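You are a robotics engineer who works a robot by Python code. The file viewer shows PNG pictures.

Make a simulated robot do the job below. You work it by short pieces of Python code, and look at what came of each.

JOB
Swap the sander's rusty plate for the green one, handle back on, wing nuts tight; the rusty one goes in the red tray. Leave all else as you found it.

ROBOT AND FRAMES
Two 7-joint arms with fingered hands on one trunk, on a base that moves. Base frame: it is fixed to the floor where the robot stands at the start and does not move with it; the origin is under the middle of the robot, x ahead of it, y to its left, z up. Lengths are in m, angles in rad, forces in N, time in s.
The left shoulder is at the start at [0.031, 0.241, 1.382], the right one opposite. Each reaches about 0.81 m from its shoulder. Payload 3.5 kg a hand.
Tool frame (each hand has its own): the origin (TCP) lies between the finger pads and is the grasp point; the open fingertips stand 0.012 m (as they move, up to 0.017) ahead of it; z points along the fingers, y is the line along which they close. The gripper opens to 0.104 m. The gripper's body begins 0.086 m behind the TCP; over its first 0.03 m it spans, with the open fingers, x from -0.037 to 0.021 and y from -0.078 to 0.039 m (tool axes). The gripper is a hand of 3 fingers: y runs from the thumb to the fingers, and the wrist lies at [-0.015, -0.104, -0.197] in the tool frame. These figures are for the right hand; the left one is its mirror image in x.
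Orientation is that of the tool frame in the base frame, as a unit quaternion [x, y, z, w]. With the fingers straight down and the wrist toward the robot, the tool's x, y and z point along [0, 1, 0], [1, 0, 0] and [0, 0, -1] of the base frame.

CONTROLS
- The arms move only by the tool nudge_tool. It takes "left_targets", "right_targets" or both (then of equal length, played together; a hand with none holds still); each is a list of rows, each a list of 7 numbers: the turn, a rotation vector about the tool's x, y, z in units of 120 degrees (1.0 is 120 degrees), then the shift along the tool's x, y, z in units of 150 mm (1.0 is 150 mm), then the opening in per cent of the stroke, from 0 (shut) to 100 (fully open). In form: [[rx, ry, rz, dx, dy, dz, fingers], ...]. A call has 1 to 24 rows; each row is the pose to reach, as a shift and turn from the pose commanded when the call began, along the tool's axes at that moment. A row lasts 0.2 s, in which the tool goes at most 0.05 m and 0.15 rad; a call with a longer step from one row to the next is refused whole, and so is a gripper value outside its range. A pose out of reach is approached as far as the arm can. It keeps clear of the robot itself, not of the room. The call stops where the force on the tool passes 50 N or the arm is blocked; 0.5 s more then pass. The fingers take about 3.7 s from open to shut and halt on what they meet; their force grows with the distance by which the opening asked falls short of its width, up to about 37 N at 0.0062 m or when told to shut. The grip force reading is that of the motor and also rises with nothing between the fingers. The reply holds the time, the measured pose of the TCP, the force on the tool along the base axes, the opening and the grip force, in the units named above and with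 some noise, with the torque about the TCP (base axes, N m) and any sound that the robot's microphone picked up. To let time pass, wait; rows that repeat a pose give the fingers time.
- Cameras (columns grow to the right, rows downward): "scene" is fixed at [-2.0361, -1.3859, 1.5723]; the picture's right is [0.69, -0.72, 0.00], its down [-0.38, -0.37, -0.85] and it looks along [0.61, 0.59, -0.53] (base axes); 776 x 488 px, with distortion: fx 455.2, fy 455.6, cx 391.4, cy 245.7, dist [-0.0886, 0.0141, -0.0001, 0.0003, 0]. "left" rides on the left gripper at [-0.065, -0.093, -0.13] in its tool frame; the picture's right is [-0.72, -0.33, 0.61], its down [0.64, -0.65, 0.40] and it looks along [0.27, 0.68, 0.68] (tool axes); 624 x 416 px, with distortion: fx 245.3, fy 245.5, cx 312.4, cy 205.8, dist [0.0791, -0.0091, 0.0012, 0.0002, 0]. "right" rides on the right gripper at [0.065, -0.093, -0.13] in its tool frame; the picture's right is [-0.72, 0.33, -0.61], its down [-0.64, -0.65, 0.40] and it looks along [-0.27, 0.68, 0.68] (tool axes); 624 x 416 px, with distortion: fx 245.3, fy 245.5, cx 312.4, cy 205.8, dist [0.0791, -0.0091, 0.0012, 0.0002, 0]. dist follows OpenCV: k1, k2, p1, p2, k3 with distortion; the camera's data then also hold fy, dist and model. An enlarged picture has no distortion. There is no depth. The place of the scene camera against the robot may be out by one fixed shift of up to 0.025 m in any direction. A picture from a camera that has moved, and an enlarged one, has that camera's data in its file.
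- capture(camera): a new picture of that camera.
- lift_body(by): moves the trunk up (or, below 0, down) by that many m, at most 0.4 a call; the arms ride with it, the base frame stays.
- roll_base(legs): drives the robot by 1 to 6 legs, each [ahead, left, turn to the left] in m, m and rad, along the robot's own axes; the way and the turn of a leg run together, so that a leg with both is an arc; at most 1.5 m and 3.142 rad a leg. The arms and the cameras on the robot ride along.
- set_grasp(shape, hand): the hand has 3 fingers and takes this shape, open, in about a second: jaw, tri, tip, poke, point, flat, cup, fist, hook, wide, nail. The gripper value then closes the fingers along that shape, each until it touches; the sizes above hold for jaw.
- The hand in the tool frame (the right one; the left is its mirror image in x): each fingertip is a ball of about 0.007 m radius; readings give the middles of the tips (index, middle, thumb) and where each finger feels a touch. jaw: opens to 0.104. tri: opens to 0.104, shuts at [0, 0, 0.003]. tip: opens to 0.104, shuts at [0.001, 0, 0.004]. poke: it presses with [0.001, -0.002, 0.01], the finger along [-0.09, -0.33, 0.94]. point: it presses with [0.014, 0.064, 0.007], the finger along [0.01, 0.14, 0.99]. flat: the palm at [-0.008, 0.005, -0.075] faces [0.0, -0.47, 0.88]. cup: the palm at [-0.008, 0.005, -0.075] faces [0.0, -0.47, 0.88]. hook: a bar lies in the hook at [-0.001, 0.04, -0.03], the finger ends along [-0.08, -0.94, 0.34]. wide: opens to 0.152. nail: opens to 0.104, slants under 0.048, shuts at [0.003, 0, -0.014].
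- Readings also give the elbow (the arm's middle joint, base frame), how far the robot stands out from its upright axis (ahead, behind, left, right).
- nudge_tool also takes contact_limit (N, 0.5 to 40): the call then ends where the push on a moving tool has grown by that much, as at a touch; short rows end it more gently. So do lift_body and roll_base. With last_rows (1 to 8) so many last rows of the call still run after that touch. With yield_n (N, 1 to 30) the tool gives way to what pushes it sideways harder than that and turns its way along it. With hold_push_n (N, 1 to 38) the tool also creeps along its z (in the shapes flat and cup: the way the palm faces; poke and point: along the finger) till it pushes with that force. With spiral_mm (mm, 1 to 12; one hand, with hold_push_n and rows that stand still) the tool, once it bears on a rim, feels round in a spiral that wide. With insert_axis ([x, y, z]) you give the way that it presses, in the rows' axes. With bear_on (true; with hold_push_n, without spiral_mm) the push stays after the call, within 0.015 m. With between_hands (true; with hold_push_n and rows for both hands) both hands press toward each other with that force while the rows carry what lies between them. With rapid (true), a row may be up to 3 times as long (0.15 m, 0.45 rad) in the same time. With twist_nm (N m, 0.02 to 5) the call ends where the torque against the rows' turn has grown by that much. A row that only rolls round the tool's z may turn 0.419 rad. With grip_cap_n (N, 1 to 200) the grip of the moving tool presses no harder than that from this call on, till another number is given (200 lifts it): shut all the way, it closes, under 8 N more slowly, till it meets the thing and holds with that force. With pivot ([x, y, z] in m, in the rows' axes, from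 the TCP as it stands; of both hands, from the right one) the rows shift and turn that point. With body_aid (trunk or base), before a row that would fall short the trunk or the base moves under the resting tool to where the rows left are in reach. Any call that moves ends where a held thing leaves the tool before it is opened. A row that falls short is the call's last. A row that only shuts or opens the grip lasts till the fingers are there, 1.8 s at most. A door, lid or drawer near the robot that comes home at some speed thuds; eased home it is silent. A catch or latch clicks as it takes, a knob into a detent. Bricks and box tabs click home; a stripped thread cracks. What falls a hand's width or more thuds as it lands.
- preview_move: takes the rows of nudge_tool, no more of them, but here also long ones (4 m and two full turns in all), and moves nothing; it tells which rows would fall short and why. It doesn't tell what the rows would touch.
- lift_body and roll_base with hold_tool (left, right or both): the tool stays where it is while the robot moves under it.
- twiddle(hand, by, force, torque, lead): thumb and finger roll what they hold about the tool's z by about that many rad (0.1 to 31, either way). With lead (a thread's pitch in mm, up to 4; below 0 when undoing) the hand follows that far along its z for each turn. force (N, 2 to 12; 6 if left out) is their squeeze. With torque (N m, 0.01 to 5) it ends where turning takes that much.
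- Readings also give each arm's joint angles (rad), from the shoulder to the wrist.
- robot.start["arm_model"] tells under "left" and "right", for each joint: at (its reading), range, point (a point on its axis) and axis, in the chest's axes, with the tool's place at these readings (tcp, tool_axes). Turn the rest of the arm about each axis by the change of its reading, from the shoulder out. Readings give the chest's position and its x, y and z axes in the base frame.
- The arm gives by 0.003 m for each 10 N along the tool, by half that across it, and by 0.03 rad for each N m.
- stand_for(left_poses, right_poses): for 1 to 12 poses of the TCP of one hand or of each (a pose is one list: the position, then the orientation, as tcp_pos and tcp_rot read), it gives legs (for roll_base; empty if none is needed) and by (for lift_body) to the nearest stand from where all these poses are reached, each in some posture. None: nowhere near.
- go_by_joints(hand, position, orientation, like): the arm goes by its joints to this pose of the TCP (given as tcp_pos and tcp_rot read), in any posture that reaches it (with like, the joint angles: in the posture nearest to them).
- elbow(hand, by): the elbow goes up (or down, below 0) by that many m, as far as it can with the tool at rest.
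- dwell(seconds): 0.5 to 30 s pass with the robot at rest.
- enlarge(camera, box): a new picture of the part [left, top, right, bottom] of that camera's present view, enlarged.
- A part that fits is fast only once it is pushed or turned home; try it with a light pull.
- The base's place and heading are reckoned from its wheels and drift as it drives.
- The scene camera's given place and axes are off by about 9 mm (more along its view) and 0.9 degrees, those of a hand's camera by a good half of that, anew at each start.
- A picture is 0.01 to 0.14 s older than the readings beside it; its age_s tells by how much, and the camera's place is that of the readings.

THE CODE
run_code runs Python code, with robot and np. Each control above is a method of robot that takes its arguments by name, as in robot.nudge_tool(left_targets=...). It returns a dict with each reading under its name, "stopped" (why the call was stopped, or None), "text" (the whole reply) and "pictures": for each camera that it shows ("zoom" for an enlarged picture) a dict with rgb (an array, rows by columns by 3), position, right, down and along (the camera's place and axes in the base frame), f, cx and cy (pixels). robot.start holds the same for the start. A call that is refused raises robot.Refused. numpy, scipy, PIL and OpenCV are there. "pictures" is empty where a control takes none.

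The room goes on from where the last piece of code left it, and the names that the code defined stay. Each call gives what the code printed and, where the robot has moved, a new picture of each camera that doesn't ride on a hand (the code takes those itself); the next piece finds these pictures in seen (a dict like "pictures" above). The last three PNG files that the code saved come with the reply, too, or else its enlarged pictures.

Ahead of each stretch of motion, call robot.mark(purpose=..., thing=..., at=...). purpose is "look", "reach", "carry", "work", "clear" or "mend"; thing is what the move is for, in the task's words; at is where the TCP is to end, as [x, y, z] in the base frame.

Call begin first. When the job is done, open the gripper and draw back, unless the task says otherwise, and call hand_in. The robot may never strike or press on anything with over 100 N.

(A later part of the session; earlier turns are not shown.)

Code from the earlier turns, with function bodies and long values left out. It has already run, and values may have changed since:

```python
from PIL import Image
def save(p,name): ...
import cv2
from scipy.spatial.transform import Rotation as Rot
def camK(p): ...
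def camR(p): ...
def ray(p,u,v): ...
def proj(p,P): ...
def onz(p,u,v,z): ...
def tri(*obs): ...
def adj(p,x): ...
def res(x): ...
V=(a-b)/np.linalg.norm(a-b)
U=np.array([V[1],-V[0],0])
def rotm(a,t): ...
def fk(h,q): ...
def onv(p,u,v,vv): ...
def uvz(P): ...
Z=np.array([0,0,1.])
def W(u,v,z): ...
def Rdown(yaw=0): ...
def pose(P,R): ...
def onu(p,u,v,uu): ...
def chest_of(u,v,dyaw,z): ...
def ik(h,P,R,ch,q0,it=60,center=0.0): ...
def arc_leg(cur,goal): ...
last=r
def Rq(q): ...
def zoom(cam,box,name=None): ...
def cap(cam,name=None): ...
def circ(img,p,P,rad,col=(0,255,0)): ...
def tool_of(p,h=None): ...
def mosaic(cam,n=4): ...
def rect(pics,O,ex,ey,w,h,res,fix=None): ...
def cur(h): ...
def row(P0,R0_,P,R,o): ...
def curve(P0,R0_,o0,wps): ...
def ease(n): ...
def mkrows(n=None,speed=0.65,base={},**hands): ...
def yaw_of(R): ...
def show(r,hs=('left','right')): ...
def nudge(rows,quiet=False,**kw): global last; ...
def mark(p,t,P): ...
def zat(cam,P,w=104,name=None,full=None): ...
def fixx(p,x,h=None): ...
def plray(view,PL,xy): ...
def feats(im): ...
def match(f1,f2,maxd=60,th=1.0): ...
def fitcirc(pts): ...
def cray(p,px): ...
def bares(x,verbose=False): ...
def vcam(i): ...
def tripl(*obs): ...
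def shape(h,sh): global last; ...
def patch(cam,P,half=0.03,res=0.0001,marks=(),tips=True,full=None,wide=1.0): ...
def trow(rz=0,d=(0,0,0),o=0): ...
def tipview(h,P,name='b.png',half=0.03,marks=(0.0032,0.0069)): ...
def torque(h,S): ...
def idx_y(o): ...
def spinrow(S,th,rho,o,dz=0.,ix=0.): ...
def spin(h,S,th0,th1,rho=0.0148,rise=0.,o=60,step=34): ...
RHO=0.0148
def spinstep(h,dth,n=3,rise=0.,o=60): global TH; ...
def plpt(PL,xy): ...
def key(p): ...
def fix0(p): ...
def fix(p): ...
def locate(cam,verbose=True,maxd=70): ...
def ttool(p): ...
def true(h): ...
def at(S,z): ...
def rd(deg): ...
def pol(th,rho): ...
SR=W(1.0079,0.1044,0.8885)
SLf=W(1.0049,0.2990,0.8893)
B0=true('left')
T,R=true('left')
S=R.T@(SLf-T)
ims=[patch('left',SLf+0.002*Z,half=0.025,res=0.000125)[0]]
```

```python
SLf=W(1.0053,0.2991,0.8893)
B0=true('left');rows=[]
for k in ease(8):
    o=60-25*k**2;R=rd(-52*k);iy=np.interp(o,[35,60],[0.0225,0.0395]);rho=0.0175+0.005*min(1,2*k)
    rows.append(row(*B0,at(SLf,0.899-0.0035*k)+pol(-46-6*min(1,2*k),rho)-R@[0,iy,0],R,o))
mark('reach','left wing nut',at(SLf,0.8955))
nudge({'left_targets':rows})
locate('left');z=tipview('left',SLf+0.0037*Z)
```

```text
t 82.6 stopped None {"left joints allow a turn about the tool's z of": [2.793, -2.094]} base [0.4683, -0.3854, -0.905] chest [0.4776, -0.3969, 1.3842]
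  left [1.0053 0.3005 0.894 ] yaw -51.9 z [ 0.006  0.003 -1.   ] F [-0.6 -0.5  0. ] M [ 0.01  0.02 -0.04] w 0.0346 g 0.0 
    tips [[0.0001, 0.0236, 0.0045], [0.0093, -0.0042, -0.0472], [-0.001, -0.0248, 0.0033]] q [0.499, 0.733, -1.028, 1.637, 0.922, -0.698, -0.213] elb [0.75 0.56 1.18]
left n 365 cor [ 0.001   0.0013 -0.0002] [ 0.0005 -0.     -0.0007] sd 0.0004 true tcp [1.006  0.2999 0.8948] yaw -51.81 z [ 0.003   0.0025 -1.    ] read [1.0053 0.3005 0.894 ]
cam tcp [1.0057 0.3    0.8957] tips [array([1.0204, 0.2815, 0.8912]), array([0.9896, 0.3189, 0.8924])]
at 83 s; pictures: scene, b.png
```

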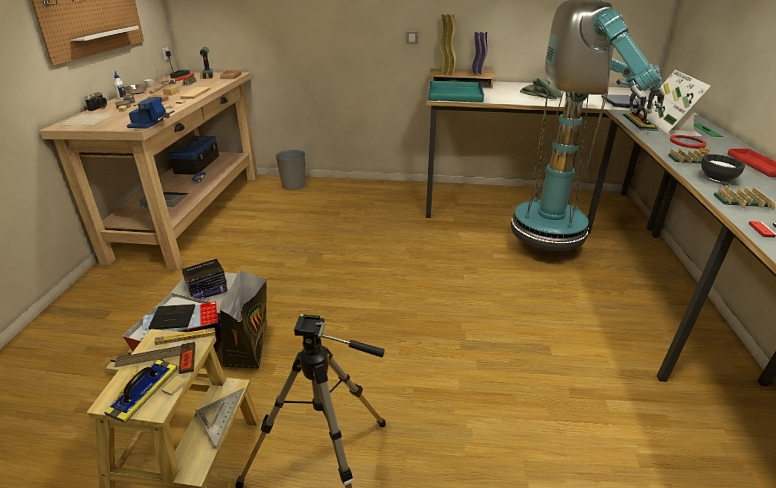

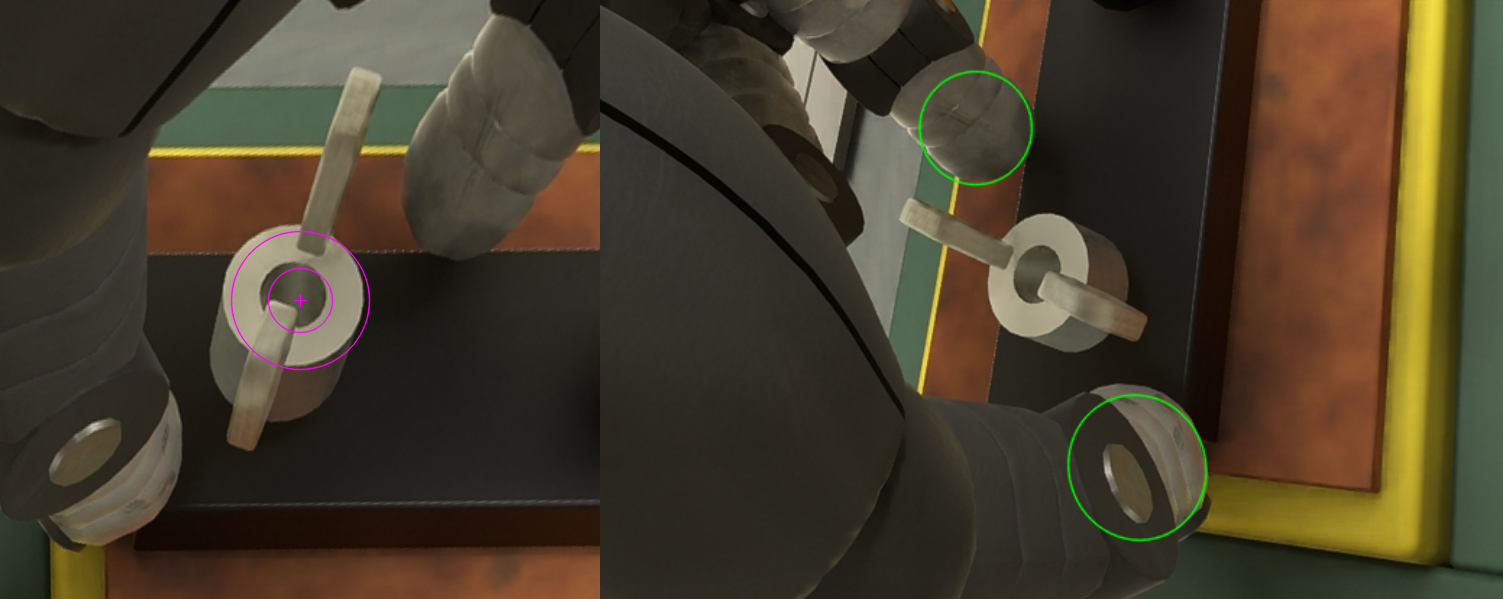

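```python
mark('work','left wing nut',at(SLf,0.897))
d=np.array([0,0.0005,-0.0005])
nudge({'left_targets':[trow(0,d,25),trow(0,d,0),trow(0,d,0),trow(0,d,0)]},grip_cap_n=16)
z=tipview('left',SLf+0.0038*Z,'a.png')
rows=[trow(-107*k,(0,0,-0.0015*k**2),0) for k in ease(9)];rows+=[rows[-1]]*2
if last['stopped'] is None: nudge({'left_targets':rows},pivot=[-0.0005,-0.001,0.],twist_nm=0.3)
locate('left');z=tipview('left',SLf+0.0042*Z)
locate('right');im,zr=patch('right',SLf+0.004*Z,half=0.03,marks=(0.0033,0.007));Image.fromarray(np.hstack([im[:599],cv2.resize(zr['rgb'],(903,599))])).save('c.png')
```

```text
t 84.9 stopped None {'left_mean force': [0.57, -0.02, 1.53], 'left_touch': [[-0.0007, 0.0065, 0.0042], None, [-0.0013, -0.0086, 0.0034]], 'right_mean force': [0.09, 0.09, -0.2], "left joints allow a turn about the tool's z of": [2.793, -2.094]} base [0.4683, -0.3854, -0.905] chest [0.4776, -0.3969, 1.3843]
  left [1.0061 0.2996 0.8954] yaw -51.9 z [-0.004  0.001 -1.   ] F [0.  0.5 2.7] M [-0.04  0.   -0.05] w 0.0112 g 12.2 
    tips [[-0.0007, 0.0106, 0.0038], [0.0086, -0.0024, -0.0567], [-0.0005, -0.0128, 0.0025]] q [0.506, 0.731, -1.028, 1.635, 0.935, -0.707, -0.216] elb [0.75 0.56 1.17]
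cam tcp [1.0068 0.2989 0.8961] tips [array([1.0128, 0.2901, 0.8923]), array([0.9985, 0.3086, 0.8936])]
t 87.5 stopped None {'left_mean force': [-0.25, 1.39, 2.43], 'left_touch': [[0.0006, 0.0059, 0.0035], None, [-0.0013, -0.0081, 0.0035]], 'right_mean force': [-0.13, 0.17, -0.3], "left joints allow a turn about the tool's z of": [4.712, -0.524]} base [0.4683, -0.3854, -0.905] chest [0.4775, -0.3968, 1.3839]
  left [1.0039 0.3014 0.8989] yaw 54.9 z [-0.     0.002 -1.   ] F [-1.1  1.1  2.3] M [-0.   -0.02 -0.03] w 0.0116 g 15.5 
    tips [[-0.0011, 0.0104, 0.0026], [0.0096, -0.0012, -0.0589], [0.0, -0.0123, 0.0018]] q [0.223, 0.096, -0.653, 1.588, -0.456, -1.681, 1.529] elb [0.7  0.39 1.09]
left n 106 cor [-0.0021 -0.0048 -0.0013] [-0.0003  0.0001 -0.0008] sd 0.0013 true tcp [1.0047 0.3013 0.8979] yaw 54.82 z [ 0.0056  0.0022 -1.    ] read [1.0039 0.3014 0.8989]
cam tcp [1.0042 0.3009 0.8985] tips [array([1.011 , 0.3087, 0.8959]), array([0.9971, 0.2908, 0.8967])]
right n 350 cor [-0.0024 -0.001  -0.0006] [-0.0012 -0.0004 -0.0016] sd 0.0006 true tcp [1.0004 0.0592 0.9592] yaw 29.73 z [-0.     -0.0027 -1.    ] read [1.0007 0.0603 0.9594]
at 88 s; pictures: scene, a.png, b.png, c.png
```

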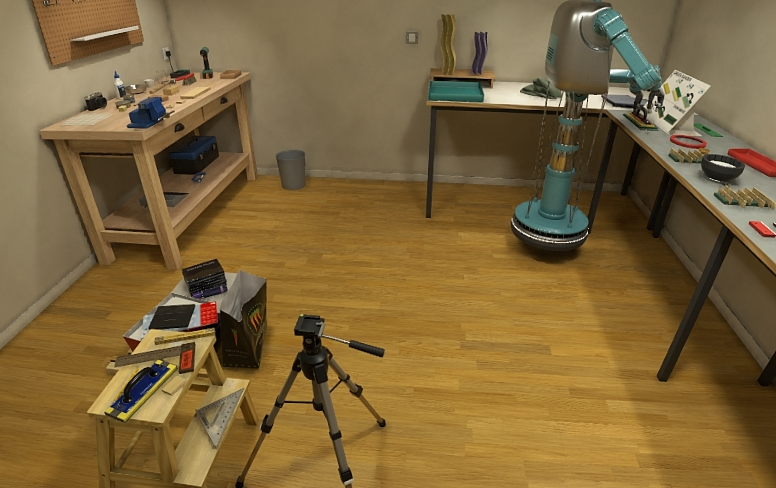

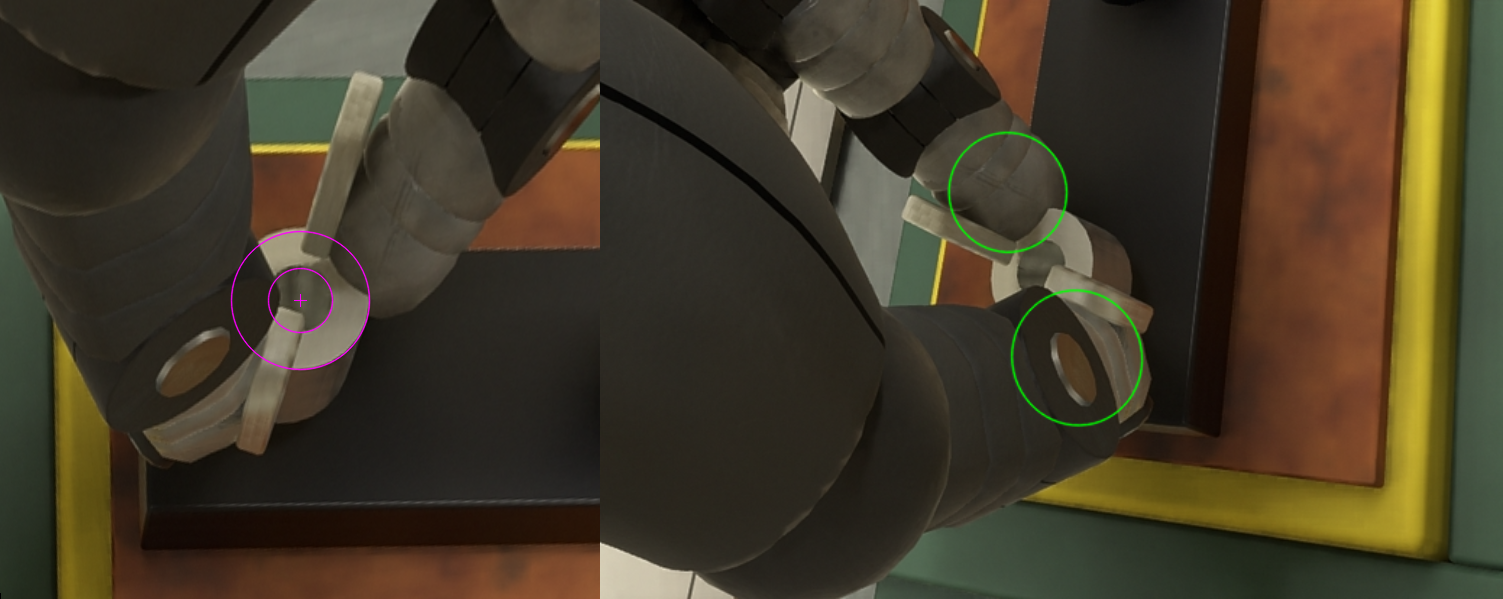

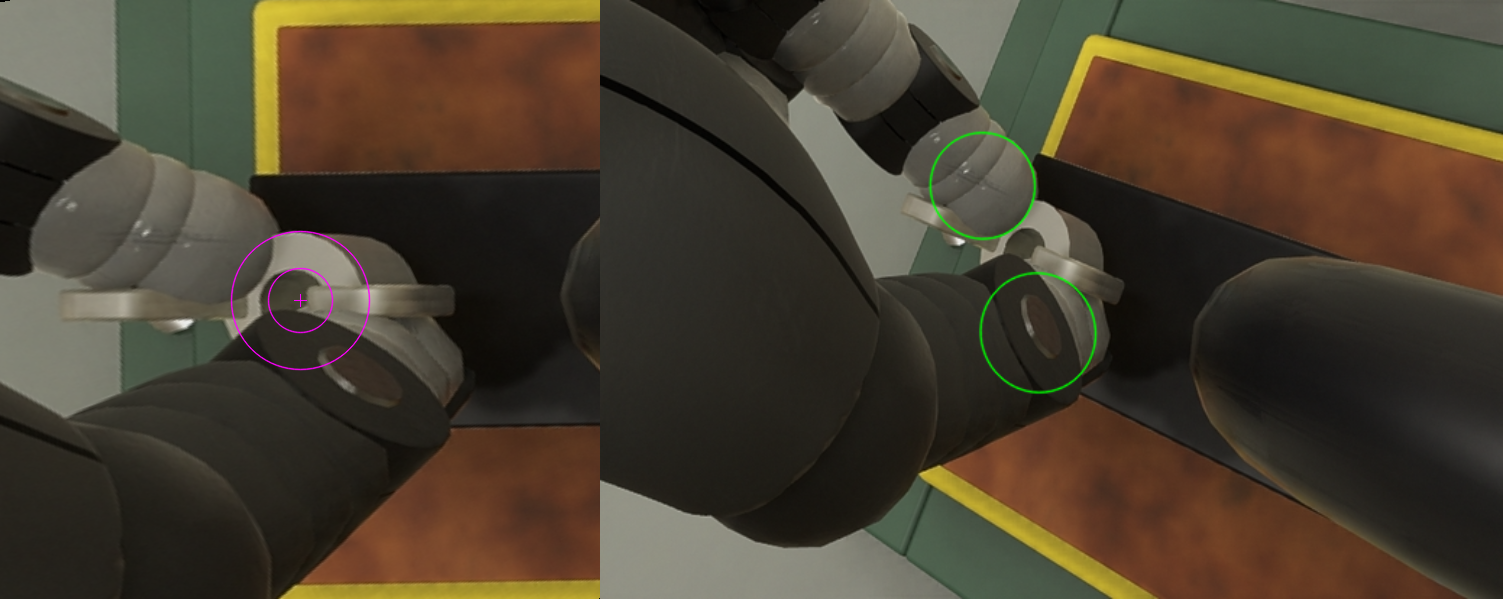

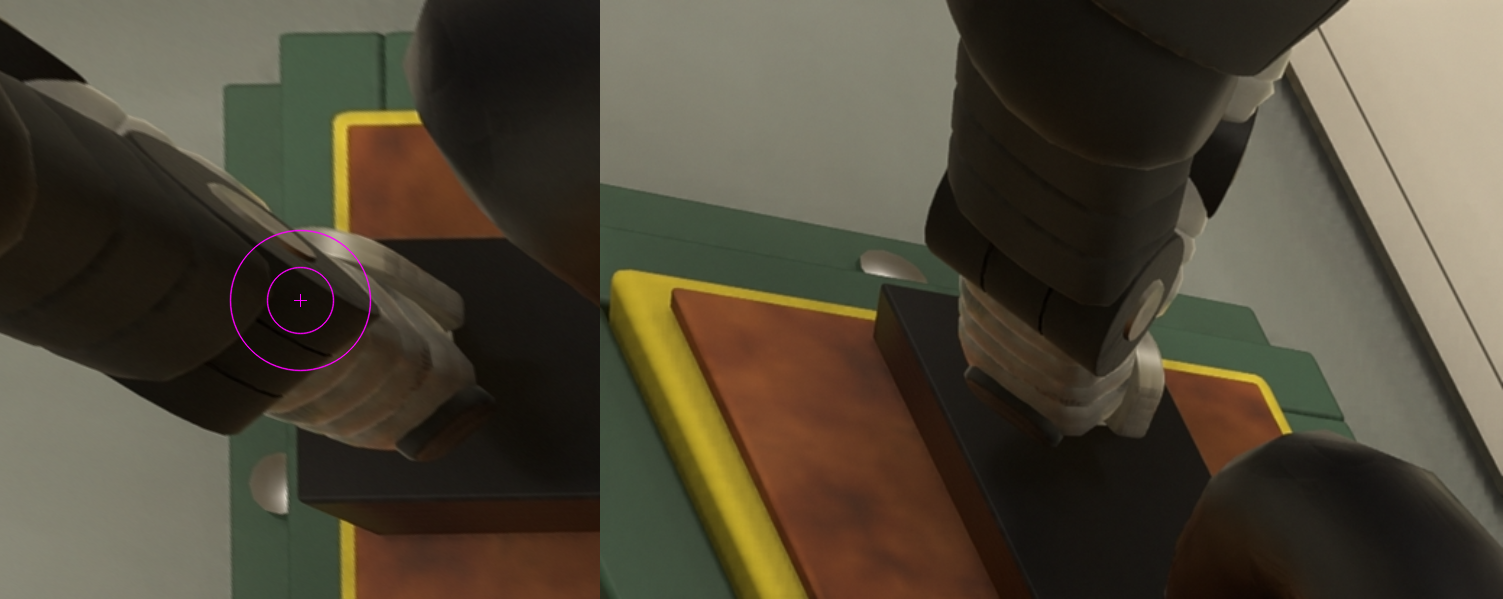

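```python
mark('mend','left wing nut',at(SLf,0.8945))
d=np.array([0,0.0,0.0030])
nudge({'left_targets':[trow(0,(0,0,0),19),trow(0,d*0.6,19),trow(0,d,19)]})
locate('left');z=tipview('left',SLf+0.004*Z,'a.png')
```

```text
t 89.0 stopped None {"left joints allow a turn about the tool's z of": [4.712, -0.524]} base [0.4683, -0.3854, -0.905] chest [0.4778, -0.397, 1.3838]
  left [1.003  0.3013 0.8937] yaw 54.9 z [-0.     0.002 -1.   ] F [0.7 0.3 0.2] M [-0.   -0.02  0.  ] w 0.0189 g 0.1 
    tips [[0.0002, 0.0141, 0.0037], [0.0096, -0.0012, -0.0589], [-0.0009, -0.0159, 0.0019]] q [0.222, 0.096, -0.653, 1.578, -0.456, -1.67, 1.534] elb [0.7  0.39 1.09]
left n 104 cor [-0.0006 -0.0039  0.0003] [-0.0003 -0.     -0.0005] sd 0.0014 true tcp [1.0045 0.3015 0.8944] yaw 54.88 z [ 0.0046  0.0031 -1.    ] read [1.003  0.3013 0.8937]
cam tcp [1.0045 0.3012 0.8945] tips [array([1.0125, 0.3128, 0.8909]), array([0.9961, 0.2876, 0.8926])]
at 89 s; pictures: scene, a.png
```

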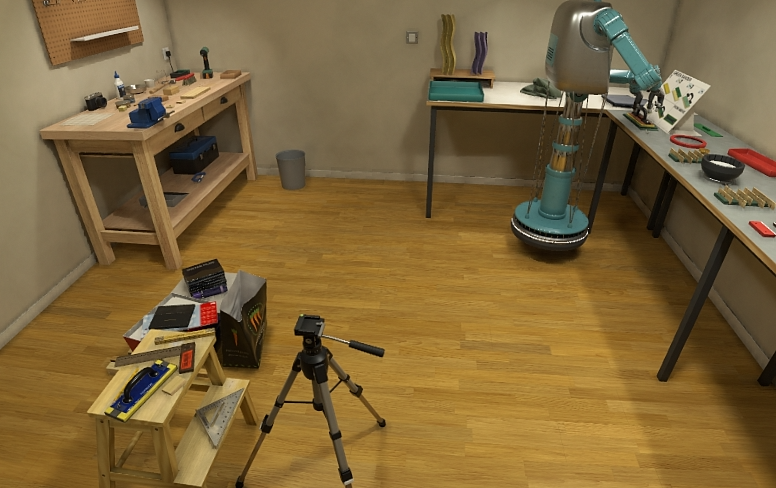

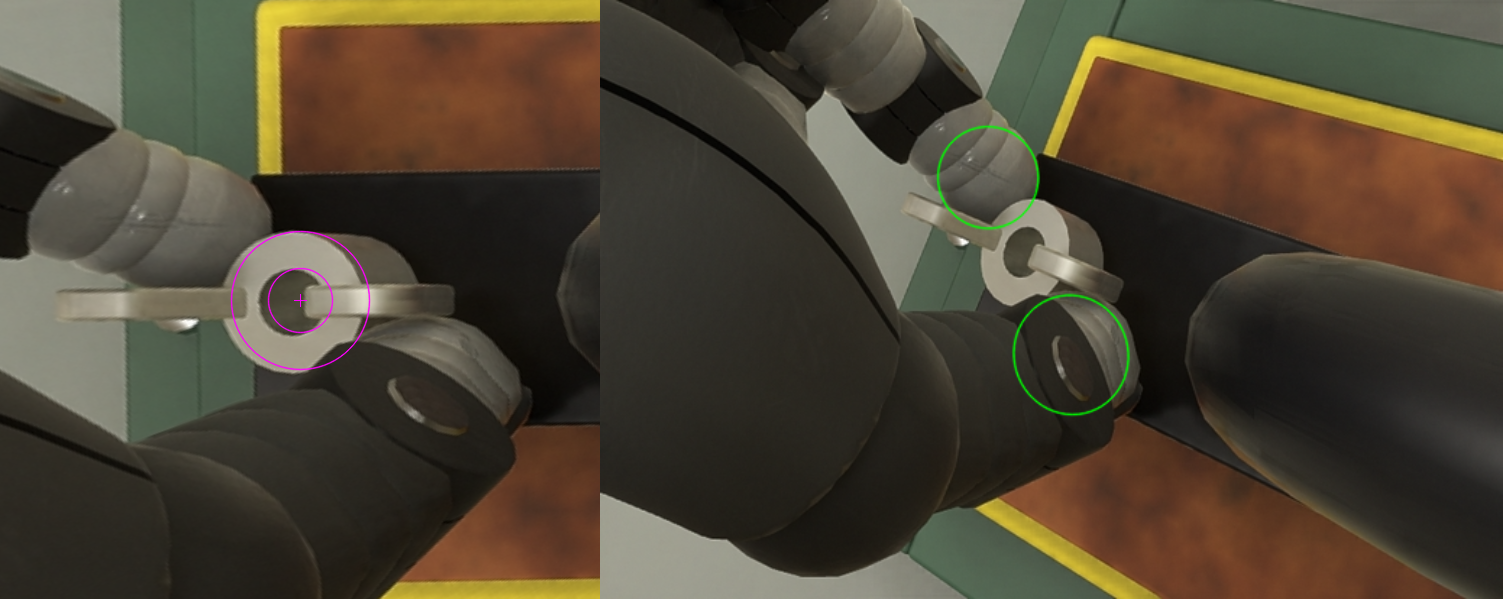

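```python
mark('work','left wing nut',at(SLf,0.899))
d=np.array([-0.0006,0.0,0.0])
nudge({'left_targets':[trow(0,d,0)]*3},grip_cap_n=12)
rows=[trow(-3,(0,0,-0.0005)),trow(-8,(0,0,-0.0015)),trow(-10,(0,0,-0.003))];rows+=[rows[-1]]*2
nudge({'left_targets':rows},pivot=[-0.0005,-0.001,0.])
locate('left');z=tipview('left',SLf+0.004*Z,'a.png')
```

```text
t 90.7 stopped None {'left_mean force': [0.39, 0.2, -0.04], 'left_touch': [[-0.0012, 0.006, 0.0042], None, [0.0008, -0.0082, 0.0038]], 'right_mean force': [-0.11, 0.2, 0.19], "left joints allow a turn about the tool's z of": [4.712, -0.524]} base [0.4683, -0.3854, -0.905] chest [0.4778, -0.397, 1.3838]
  left [1.0045 0.3017 0.8936] yaw 54.8 z [ 0.  0. -1.] F [-0.1 -0.   0.1] M [0.01 0.03 0.05] w 0.0086 g 12.3 
    tips [[-0.0007, 0.0102, 0.0041], [0.0083, -0.0048, -0.0558], [-0.0003, -0.0129, 0.003]] q [0.223, 0.094, -0.653, 1.573, -0.457, -1.667, 1.536] elb [0.7  0.39 1.09]
t 91.9 stopped None {'left_mean force': [-0.15, 0.0, -0.22], 'left_touch': [[0.0, 0.0053, 0.0039], None, [0.0004, -0.0082, 0.0031]], 'right_mean force': [-0.06, 0.0, -0.35], "left joints allow a turn about the tool's z of": [4.887, -0.349]} base [0.4683, -0.3854, -0.905] chest [0.4777, -0.397, 1.3838]
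  left [1.0053 0.3002 0.8974] yaw 65.2 z [ 0.002 -0.001 -1.   ] F [ 0.7 -0.2 -0.2] M [ 0.01  0.   -0.02] w 0.0085 g 11.4 
    tips [[-0.0007, 0.0102, 0.0041], [0.0084, -0.0036, -0.0575], [-0.0003, -0.0129, 0.003]] q [0.246, 0.019, -0.604, 1.506, -0.508, -1.749, 1.641] elb [0.71 0.36 1.09]
left n 77 cor [ 0.0011 -0.0053 -0.0003] [-0.001  -0.0008 -0.0014] sd 0.0015 true tcp [1.0052 0.3008 0.8971] yaw 65.25 z [ 0.0077  0.0024 -1.    ] read [1.0053 0.3002 0.8974]
cam tcp [1.0058 0.301  0.898 ] tips [array([1.0108, 0.3099, 0.8939]), array([1.0007, 0.2891, 0.895 ])]
at 92 s; pictures: scene, a.png
```

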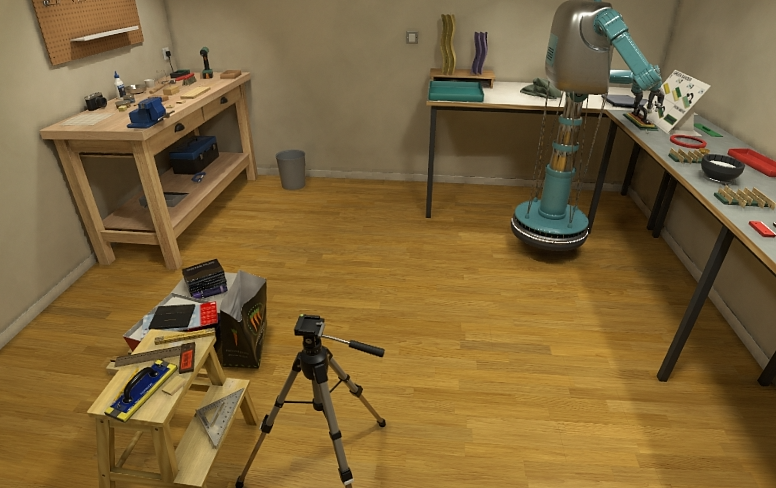

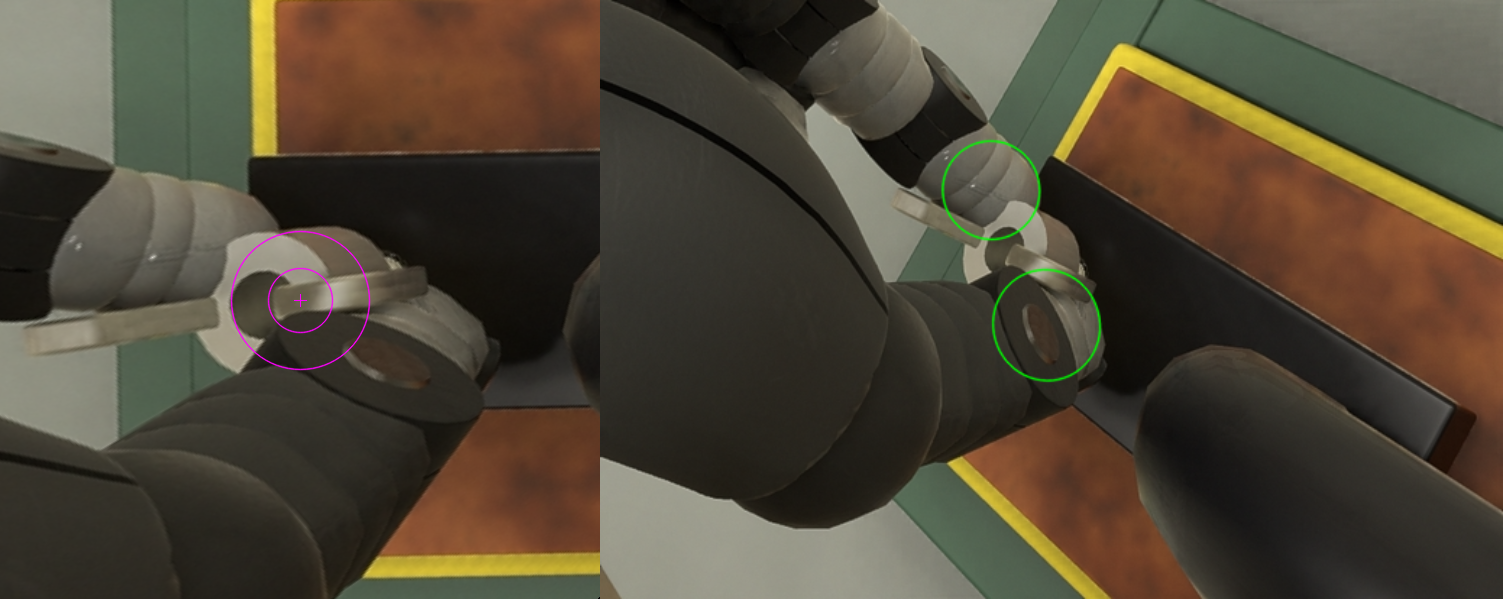

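```python
LNUT_REF=z
SC=(SR+SLf)/2;YS=np.degrees(np.arctan2(-(SLf-SR)@U,(SLf-SR)@V));print(uvz(SC),YS)
mark('reach','handle',at(SC,0.9285))
shape('right','jaw')
BL=true('left');BR=true('right');R=rd(YS);T=at(SC,0.9285)+R@[0.0015,0,0]
LOBS=(W(0.98,0.375,0.96),rd(-20))
rl=mkrows(n=14,base={'left':BL},left=[(BL[0]+0.015*Z,rd(60),0),(*LOBS,0)])['left_targets']
rr=mkrows(n=16,base={'right':BR},right=[(W(1.004,0.11,0.962),rd(20),75),(T+W(0,-0.01,0.028),rd(3),45),(T,R,32)])['right_targets']
rows={'left_targets':rl+[rl[-1]]*6,'right_targets':[trow(0,(0,0,0),100)]*4+rr}
def worldrows(B,rws): return [(B[0]+B[1]@(np.array(r_[3:6])*0.15),B[1]@Rot.from_rotvec(np.array(r_[:3])*np.radians(120)).as_matrix()) for r_ in rws]
def balls(h,P,R):
    m=np.array([1 if h=='right' else -1,1,1]);return [(P+R@(m*np.array(c)),r_) for c,r_ in (((0.065,-0.093,-0.135),0.025),((-0.015,-0.104,-0.197),0.05),((-0.015,-0.06,-0.135),0.045),((-0.005,-0.01,-0.085),0.035),((0,0.04,-0.04),0.025),((0,-0.04,-0.04),0.02),((0,0,0),0.02))]
def handgap(a,b): return min(np.linalg.norm(p-q)-r1-r2 for p,r1 in balls('left',*a) for q,r2 in balls('right',*b))
g=[handgap(a,b) for a,b in zip(worldrows(BL,rows['left_targets']),worldrows(BR,rows['right_targets']))];print(np.round(g,3))
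print(robot.preview_move(**rows)['text'])
if min(g)>0.03:
    nudge(rows);save(locate('right'),'a.png');save(locate('left'),'b.png');zoom('scene',[622,95,670,132],'c.png')
```

```text
[1.0066 0.2018 0.8889] 0.7650753603590339
t 92.8 stopped None {'left_touch': [[-0.0001, 0.0059, 0.0044], None, [-0.0006, -0.0081, 0.0032]]} base [0.4683, -0.3854, -0.905] chest [0.4777, -0.397, 1.3838]
  right [1.0009 0.0602 0.9593] yaw 29.7 z [-0.002 -0.006 -1.   ] F [-0.5 -1.4  0.9] M [-0.02 -0.01  0.  ] w 0.0933 g 0.1 
    tips [[0.005, 0.0583, 0.0034], [-0.01, 0.0514, 0.0039], [-0.0001, -0.0587, 0.0017]] q [0.679, 0.614, -1.251, 1.918, 0.361, -1.075, 0.789] elb [ 0.8  -0.25  1.18]
[0.068 0.072 0.079 0.085 0.09  0.089 0.078 0.072 0.07  0.072 0.076 0.083 0.087 0.081 0.068 0.057 0.05  0.045 0.044 0.045]
every row is in reach
left fingertips at the last pose, as now bent (base frame): [[0.898, -0.556, 0.956], [0.903, -0.541, 1.017], [0.892, -0.534, 0.957]]
right fingertips at the last pose, as now bent (base frame): [[0.819, -0.714, 0.926], [0.802, -0.719, 0.925], [0.74, -0.625, 0.927]]
t 97.4 stopped None {'left_touch': [[-0.0005, 0.0062, 0.0035], None, [-0.0004, -0.0084, 0.0028]], "left joints allow a turn about the tool's z of": [3.665, -1.92], "right joints allow a turn about the tool's z of": [0.349, -2.269]} base [0.4683, -0.3854, -0.905] chest [0.4766, -0.3972, 1.3847]
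  left [0.9797 0.375  0.9598] yaw -20.0 z [-0.004 -0.007 -1.   ] F [-0.5  0.3 -1.2] M [-0.03 -0.03 -0.02] w 0.0069 g 12.0 
    tips [[-0.0007, 0.0102, 0.0041], [0.0083, -0.0035, -0.0581], [0.0015, -0.013, 0.0027]] q [0.173, 0.908, -0.658, 2.049, 0.487, -0.946, 0.52] elb [0.68 0.6  1.19]
  right [1.006  0.2051 0.929 ] yaw 1.1 z [-0.006  0.002 -1.   ] F [ 1.6  0.6 -0.2] M [-0.02  0.    0.01] w 0.0335 g 0.1 
    tips [[0.0057, 0.0229, 0.0044], [-0.0112, 0.0226, 0.0041], [0.0003, -0.025, 0.0031]] q [0.623, -0.005, -1.281, 1.431, -0.045, -1.415, 1.281] elb [ 0.8  -0.07  1.14]
right n 228 cor [-0.0017  0.0019  0.0001] [-0.0009  0.0014  0.0013] sd 0.0007 true tcp [1.006  0.2043 0.9291] yaw 1.07 z [-0.0051  0.0014 -1.    ] read [1.006  0.2051 0.929 ]
left n 246 cor [ 0.0025  0.0003 -0.0003] [ 0.0016 -0.     -0.0001] sd 0.0007 true tcp [0.981  0.3754 0.9602] yaw -19.97 z [-0.0055 -0.006  -1.    ] read [0.9797 0.375  0.9598]
at 97 s; pictures: scene, a.png, b.png, c.png
```

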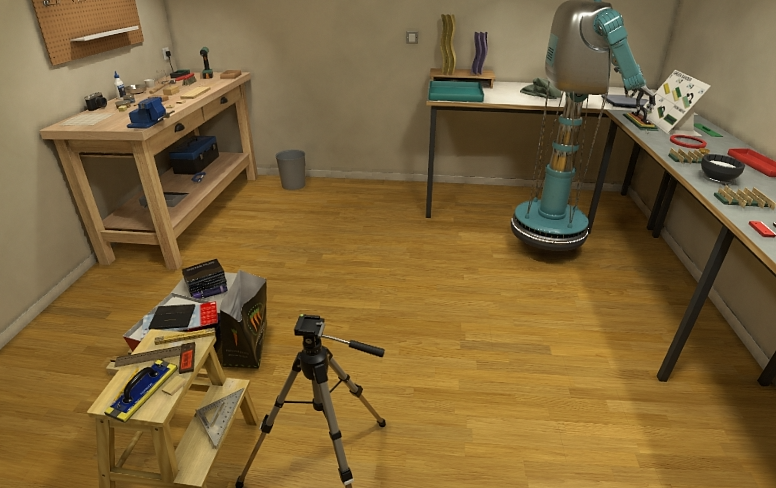

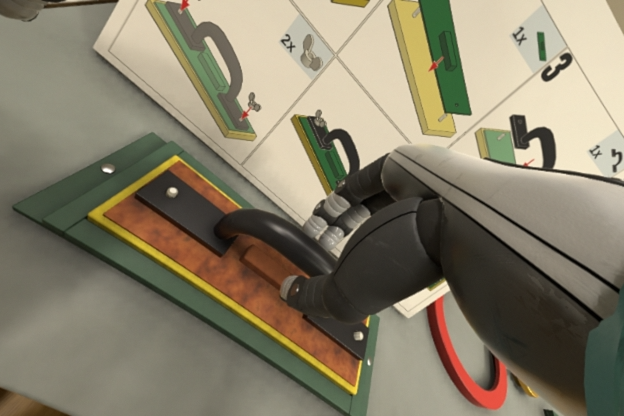

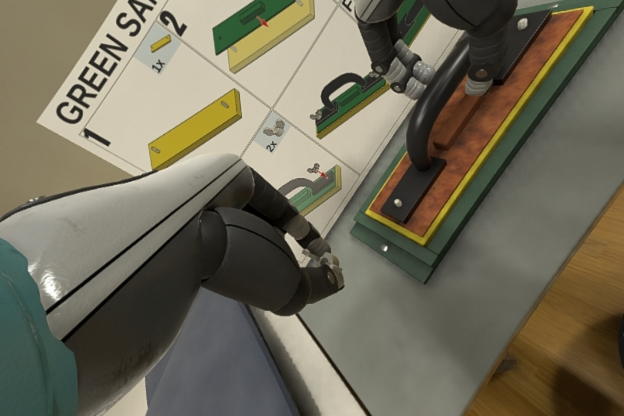

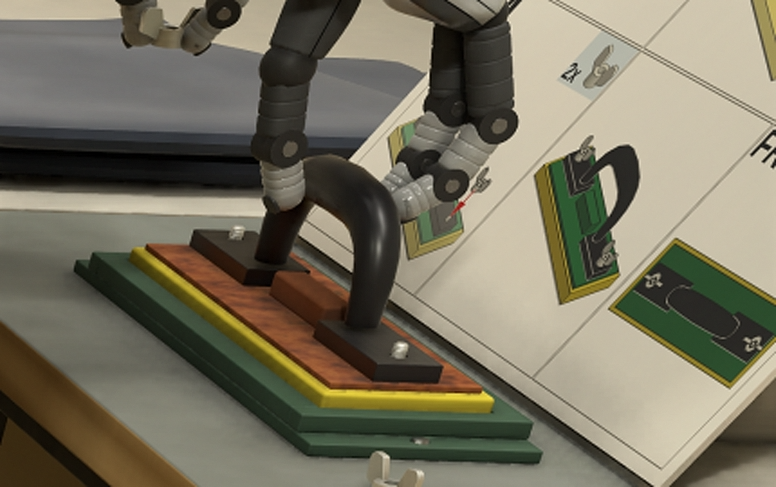

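```python
def studs4(name,zR=0.8861,zL=0.8869,half=0.012,marks=(0.002,0.003)):
    ims=[[patch(c,at(S,zz),half=half,res=half/200,marks=marks)[0][:399,:399] for S,zz in((SLf,zL),(SR,zR))] for c in('left','right')]
    Image.fromarray(np.hstack([ims[0][0],ims[1][0],ims[0][1],ims[1][1]])).save(name)
studs4('a.png');print([uvz(fix(cap(h))['position']) for h in('left','right')])
mark('work','handle',at(SC,0.953))
d=np.array([-0.0005,0.0015,0.])
nudge({'right_targets':[trow(0,d,26),trow(0,d,0),trow(0,d,0),trow(0,d,0)]},grip_cap_n=25)
locate('right')
nudge({'right_targets':[trow(0,(0,0,-z_),0) for z_ in (0.002,0.005,0.009,0.014,0.02,0.025)]},contact_limit=8)
save(locate('right'),'b.png');zoom('scene',[622,95,670,132],'c.png')
```

```text
[array([0.8753, 0.345 , 1.0962]), array([0.9135, 0.2661, 1.06  ])]
t 99.4 stopped None {'left_mean force': [0.27, 0.17, -0.1], 'left_touch': [[-0.0001, 0.0066, 0.0036], None, [0.0002, -0.008, 0.0029]], 'right_mean force': [-0.04, -0.16, -0.1], 'right_touch': [[0.0077, 0.0088, 0.0028], [-0.0122, 0.0094, 0.003], [0.0004, -0.0125, 0.0021]], "right joints allow a turn about the tool's z of": [0.349, -2.269]} base [0.4683, -0.3854, -0.905] chest [0.4766, -0.3972, 1.3847]
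  right [1.0084 0.2045 0.9294] yaw 1.1 z [-0.006  0.002 -1.   ] F [ 0.1  0.1 -0.8] M [ 0.04 -0.    0.  ] w 0.0153 g 24.8 
    tips [[0.0073, 0.0134, 0.0039], [-0.0117, 0.0147, 0.0036], [-0.0004, -0.0175, 0.0029]] q [0.625, -0.003, -1.278, 1.426, -0.044, -1.41, 1.278] elb [ 0.8  -0.07  1.14]
right n 235 cor [-0.0006  0.0003 -0.0007] [0.0004 0.0021 0.0012] sd 0.0004 true tcp [1.008  0.2036 0.9292] yaw 1.06 z [-0.005   0.0023 -1.    ] read [1.0084 0.2045 0.9294]
t 101.1 stopped None {'left_touch': [[-0.0013, 0.0071, 0.0041], None, [-0.0003, -0.008, 0.0029]], 'right_touch': [[0.0071, 0.0082, 0.0036], [-0.0121, 0.0091, 0.0025], [-0.0005, -0.0117, 0.003]], "right joints allow a turn about the tool's z of": [0.524, -2.269]} base [0.4683, -0.3854, -0.905] chest [0.4766, -0.3973, 1.3847]
  right [1.0072 0.2045 0.9536] yaw 1.1 z [-0.006  0.002 -1.   ] F [ 0.1  0.6 -1.3] M [-0.01  0.01  0.01] w 0.0151 g 24.9 
    tips [[0.0073, 0.0134, 0.0039], [-0.0117, 0.0147, 0.0036], [-0.0004, -0.0175, 0.0029]] q [0.641, 0.0, -1.255, 1.499, -0.024, -1.484, 1.25] elb [ 0.81 -0.07  1.14]
right n 192 cor [-0.0014  0.0014 -0.0003] [ 0.0001  0.0006 -0.0001] sd 0.0007 true tcp [1.008  0.2039 0.9541] yaw 1.08 z [-0.005   0.0017 -1.    ] read [1.0072 0.2045 0.9536]
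at 101 s; pictures: scene, a.png, b.png, c.png
```

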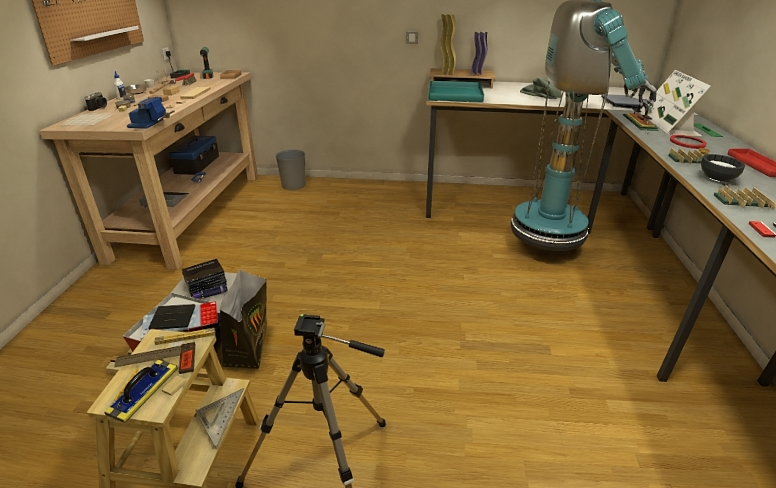

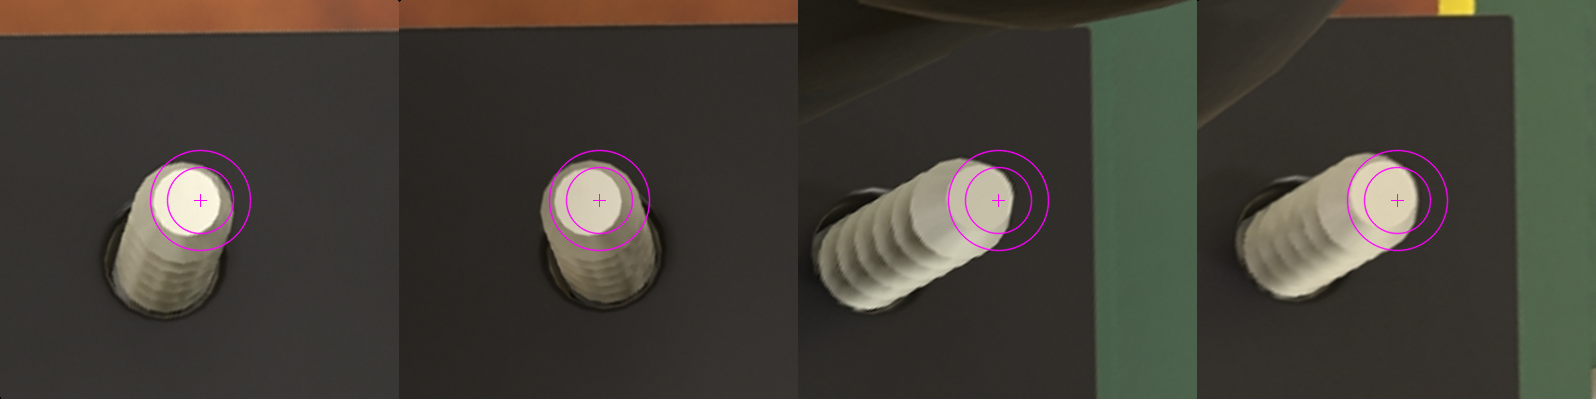

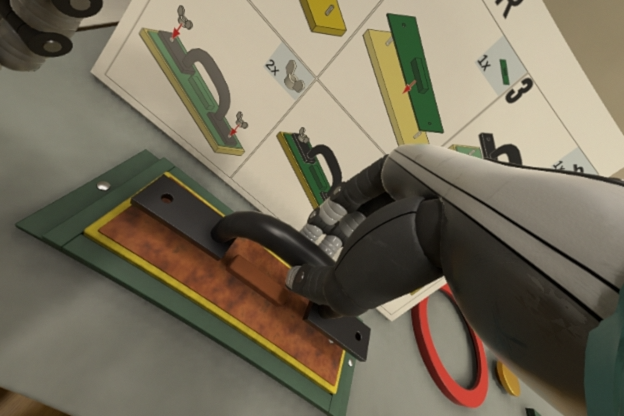

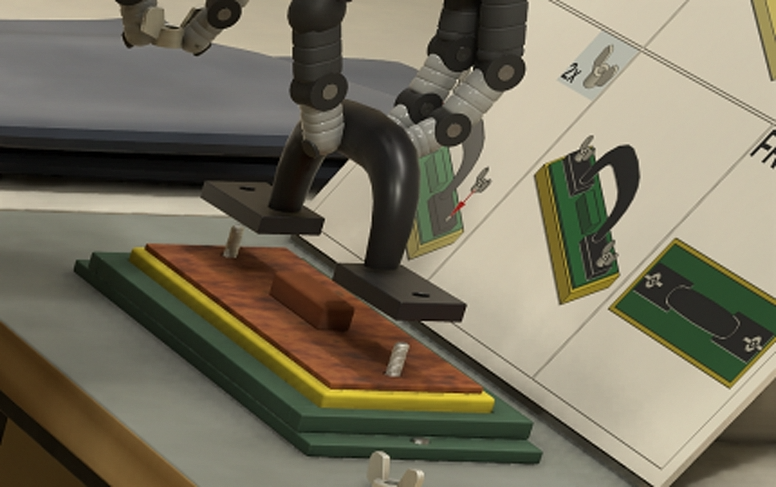

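```python
SLf=W(1.0053,0.2997,0.889);SR=W(1.0082,0.1047,0.8885);SC=(SR+SLf)/2;YS=np.degrees(np.arctan2(-(SLf-SR)@U,(SLf-SR)@V))
HP=W(0.975,-0.175,0.906);BR=true('right');R=rd(-2)
mark('carry','handle',HP)
nudge(mkrows(n=15,base={'right':BR},right=[(W(1.003,0.15,0.963),rd(0),0),(W(0.979,-0.135,0.957),R,0),(at(HP,0.914),R,0)]))
def down(h,dist,o=0,lim=2.5,step=0.0012,quiet=False,**kw):
    n=int(min(24,np.ceil(dist/step)));return nudge({h+'_targets':[trow(0,(0,0,dist*(k+1)/n),o) for k in range(n)]},contact_limit=lim,quiet=quiet,**kw)
down('right',0.014,step=0.002)
save(locate('right'),'b.png');zoom('scene',[630,100,720,165],'c.png')
```

```text
t 104.5 stopped None {'left_touch': [[-0.0007, 0.0074, 0.0049], None, [-0.0005, -0.0084, 0.0036]], 'right_touch': [[0.0049, 0.0094, 0.0026], [-0.011, 0.0089, 0.0027], [0.0002, -0.0136, 0.0027]], "right joints allow a turn about the tool's z of": [1.571, -0.524]} base [0.4683, -0.3854, -0.905] chest [0.4766, -0.3973, 1.3845]
  right [ 0.9729 -0.1751  0.9141] yaw -2.0 z [ 0.001  0.002 -1.   ] F [ 1.3 -0.4 -0.9] M [-0.01 -0.    0.02] w 0.015 g 24.7 
    tips [[0.0034, 0.0129, 0.0028], [-0.0107, 0.0131, 0.0037], [-0.0004, -0.0175, 0.0029]] q [0.325, 1.107, -1.047, 1.96, 0.155, -0.857, 1.276] elb [ 0.69 -0.36  1.23]
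t 106.3 stopped stopped in row 6 (right hand): the force on the tool changed by as much as was asked; the commanded pose now lies on the row's line, as far along as the tool got {'left_touch': [[-0.0007, 0.0077, 0.0048], None, [0.0004, -0.0081, 0.0038]], 'right_touch': [[0.0043, 0.0093, 0.0026], [-0.0114, 0.0089, 0.0026], [-0.0006, -0.0131, 0.0019]], "right joints allow a turn about the tool's z of": [2.269, -0.698], 'stopped in row 6 (right hand)': "the force on the tool changed by as much as was asked; the commanded pose now lies on the row's line, as far along as the tool got"} base [0.4683, -0.3854, -0.905] chest [0.4766, -0.3971, 1.3845]
  right [ 0.9743 -0.1736  0.906 ] yaw -2.0 z [ 0.001  0.002 -1.   ] F [-0.1  0.1  0.8] M [ 0.03  0.   -0.03] w 0.0151 g 25.1 
    tips [[0.0034, 0.0129, 0.0028], [-0.0107, 0.0131, 0.0037], [-0.0004, -0.0175, 0.0029]] q [0.321, 1.086, -1.049, 1.93, 0.145, -0.846, 1.274] elb [ 0.69 -0.36  1.23]
right no match
at 106 s; pictures: scene, b.png, c.png
```

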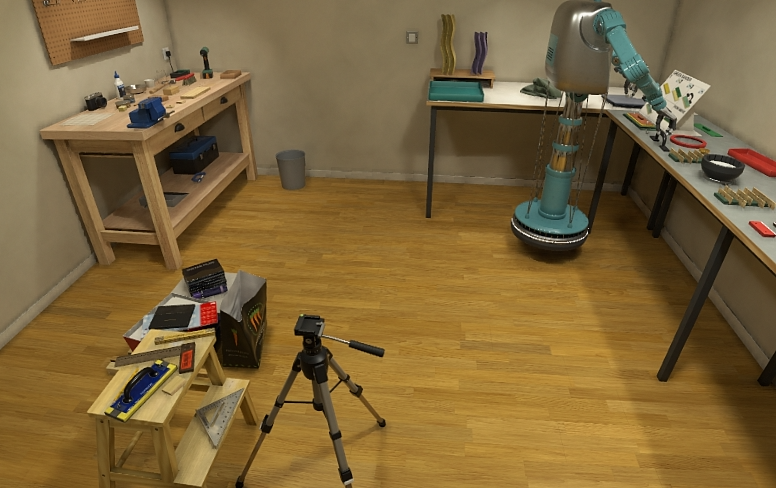

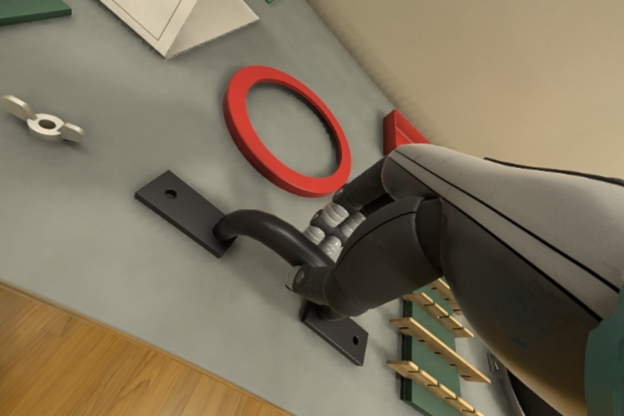

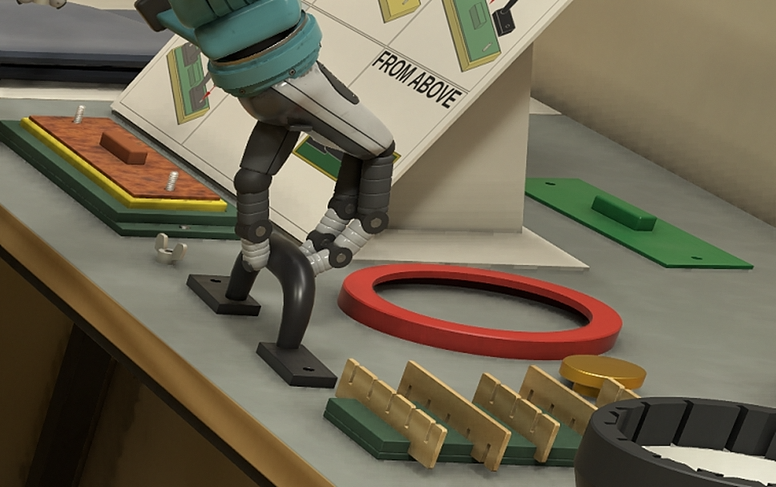

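```python
HGRIP=cur('right')
mark('clear','handle',at(HP,0.945))
nudge({'right_targets':[trow(0,(0,0,0),25),trow(0,(0,0,0),33)]},quiet=True)
R=rd(YS);T=at(SC,0.889)+R@[0.0015,0.001,0]
mark('reach','rusty plate',T)
nudge(mkrows(n=17,right=[(W(0.976,-0.165,0.942),rd(-2),33),(T+W(0,-0.03,0.035),R,27),(T,R,25)]))
fr=locate('right');fl=locate('left');save(fr,'a.png')
i1,z1=patch('left',at(SC,0.8845),half=0.045,res=0.00015);i2,z2=patch('right',at(SC,0.8845),half=0.045,res=0.00015);Image.fromarray(np.hstack([i1,i2])).save('b.png')
print([uvz(fix(p)['position']) for p in(fl,fr)])
zoom('scene',[622,103,662,130],'c.png')
```

```text
t 111.8 stopped None {'left_touch': [[-0.0009, 0.0056, 0.0042], None, [-0.0008, -0.0089, 0.0021]], "right joints allow a turn about the tool's z of": [0.349, -1.222]} base [0.4683, -0.3854, -0.905] chest [0.4766, -0.3973, 1.3843]
  right [1.0091 0.2041 0.8885] yaw 0.7 z [ 0.004 -0.006 -1.   ] F [ 0.1 -0.1  0.2] M [-0.01 -0.01  0.01] w 0.025 g 0.1 
    tips [[0.006, 0.0186, 0.004], [-0.0108, 0.0193, 0.0033], [0.0001, -0.0207, 0.0025]] q [0.593, -0.035, -1.307, 1.278, -0.094, -1.292, 1.328] elb [ 0.8  -0.06  1.14]
right n 177 cor [ 0.0004  0.0019 -0.001 ] [-0.0001  0.001   0.001 ] sd 0.0006 true tcp [1.0079 0.2041 0.8884] yaw 0.69 z [ 0.0023 -0.0036 -1.    ] read [1.0091 0.2041 0.8885]
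left n 256 cor [ 0.0027  0.0003 -0.0001] [ 0.0018 -0.0002 -0.0001] sd 0.0007 true tcp [0.9811 0.3754 0.9602] yaw -19.95 z [-0.0057 -0.0056 -1.    ] read [0.9798 0.3752 0.9598]
[array([0.8754, 0.345 , 1.0962]), array([0.9148, 0.2672, 1.0183])]
at 112 s; pictures: scene, a.png, b.png, c.png
```

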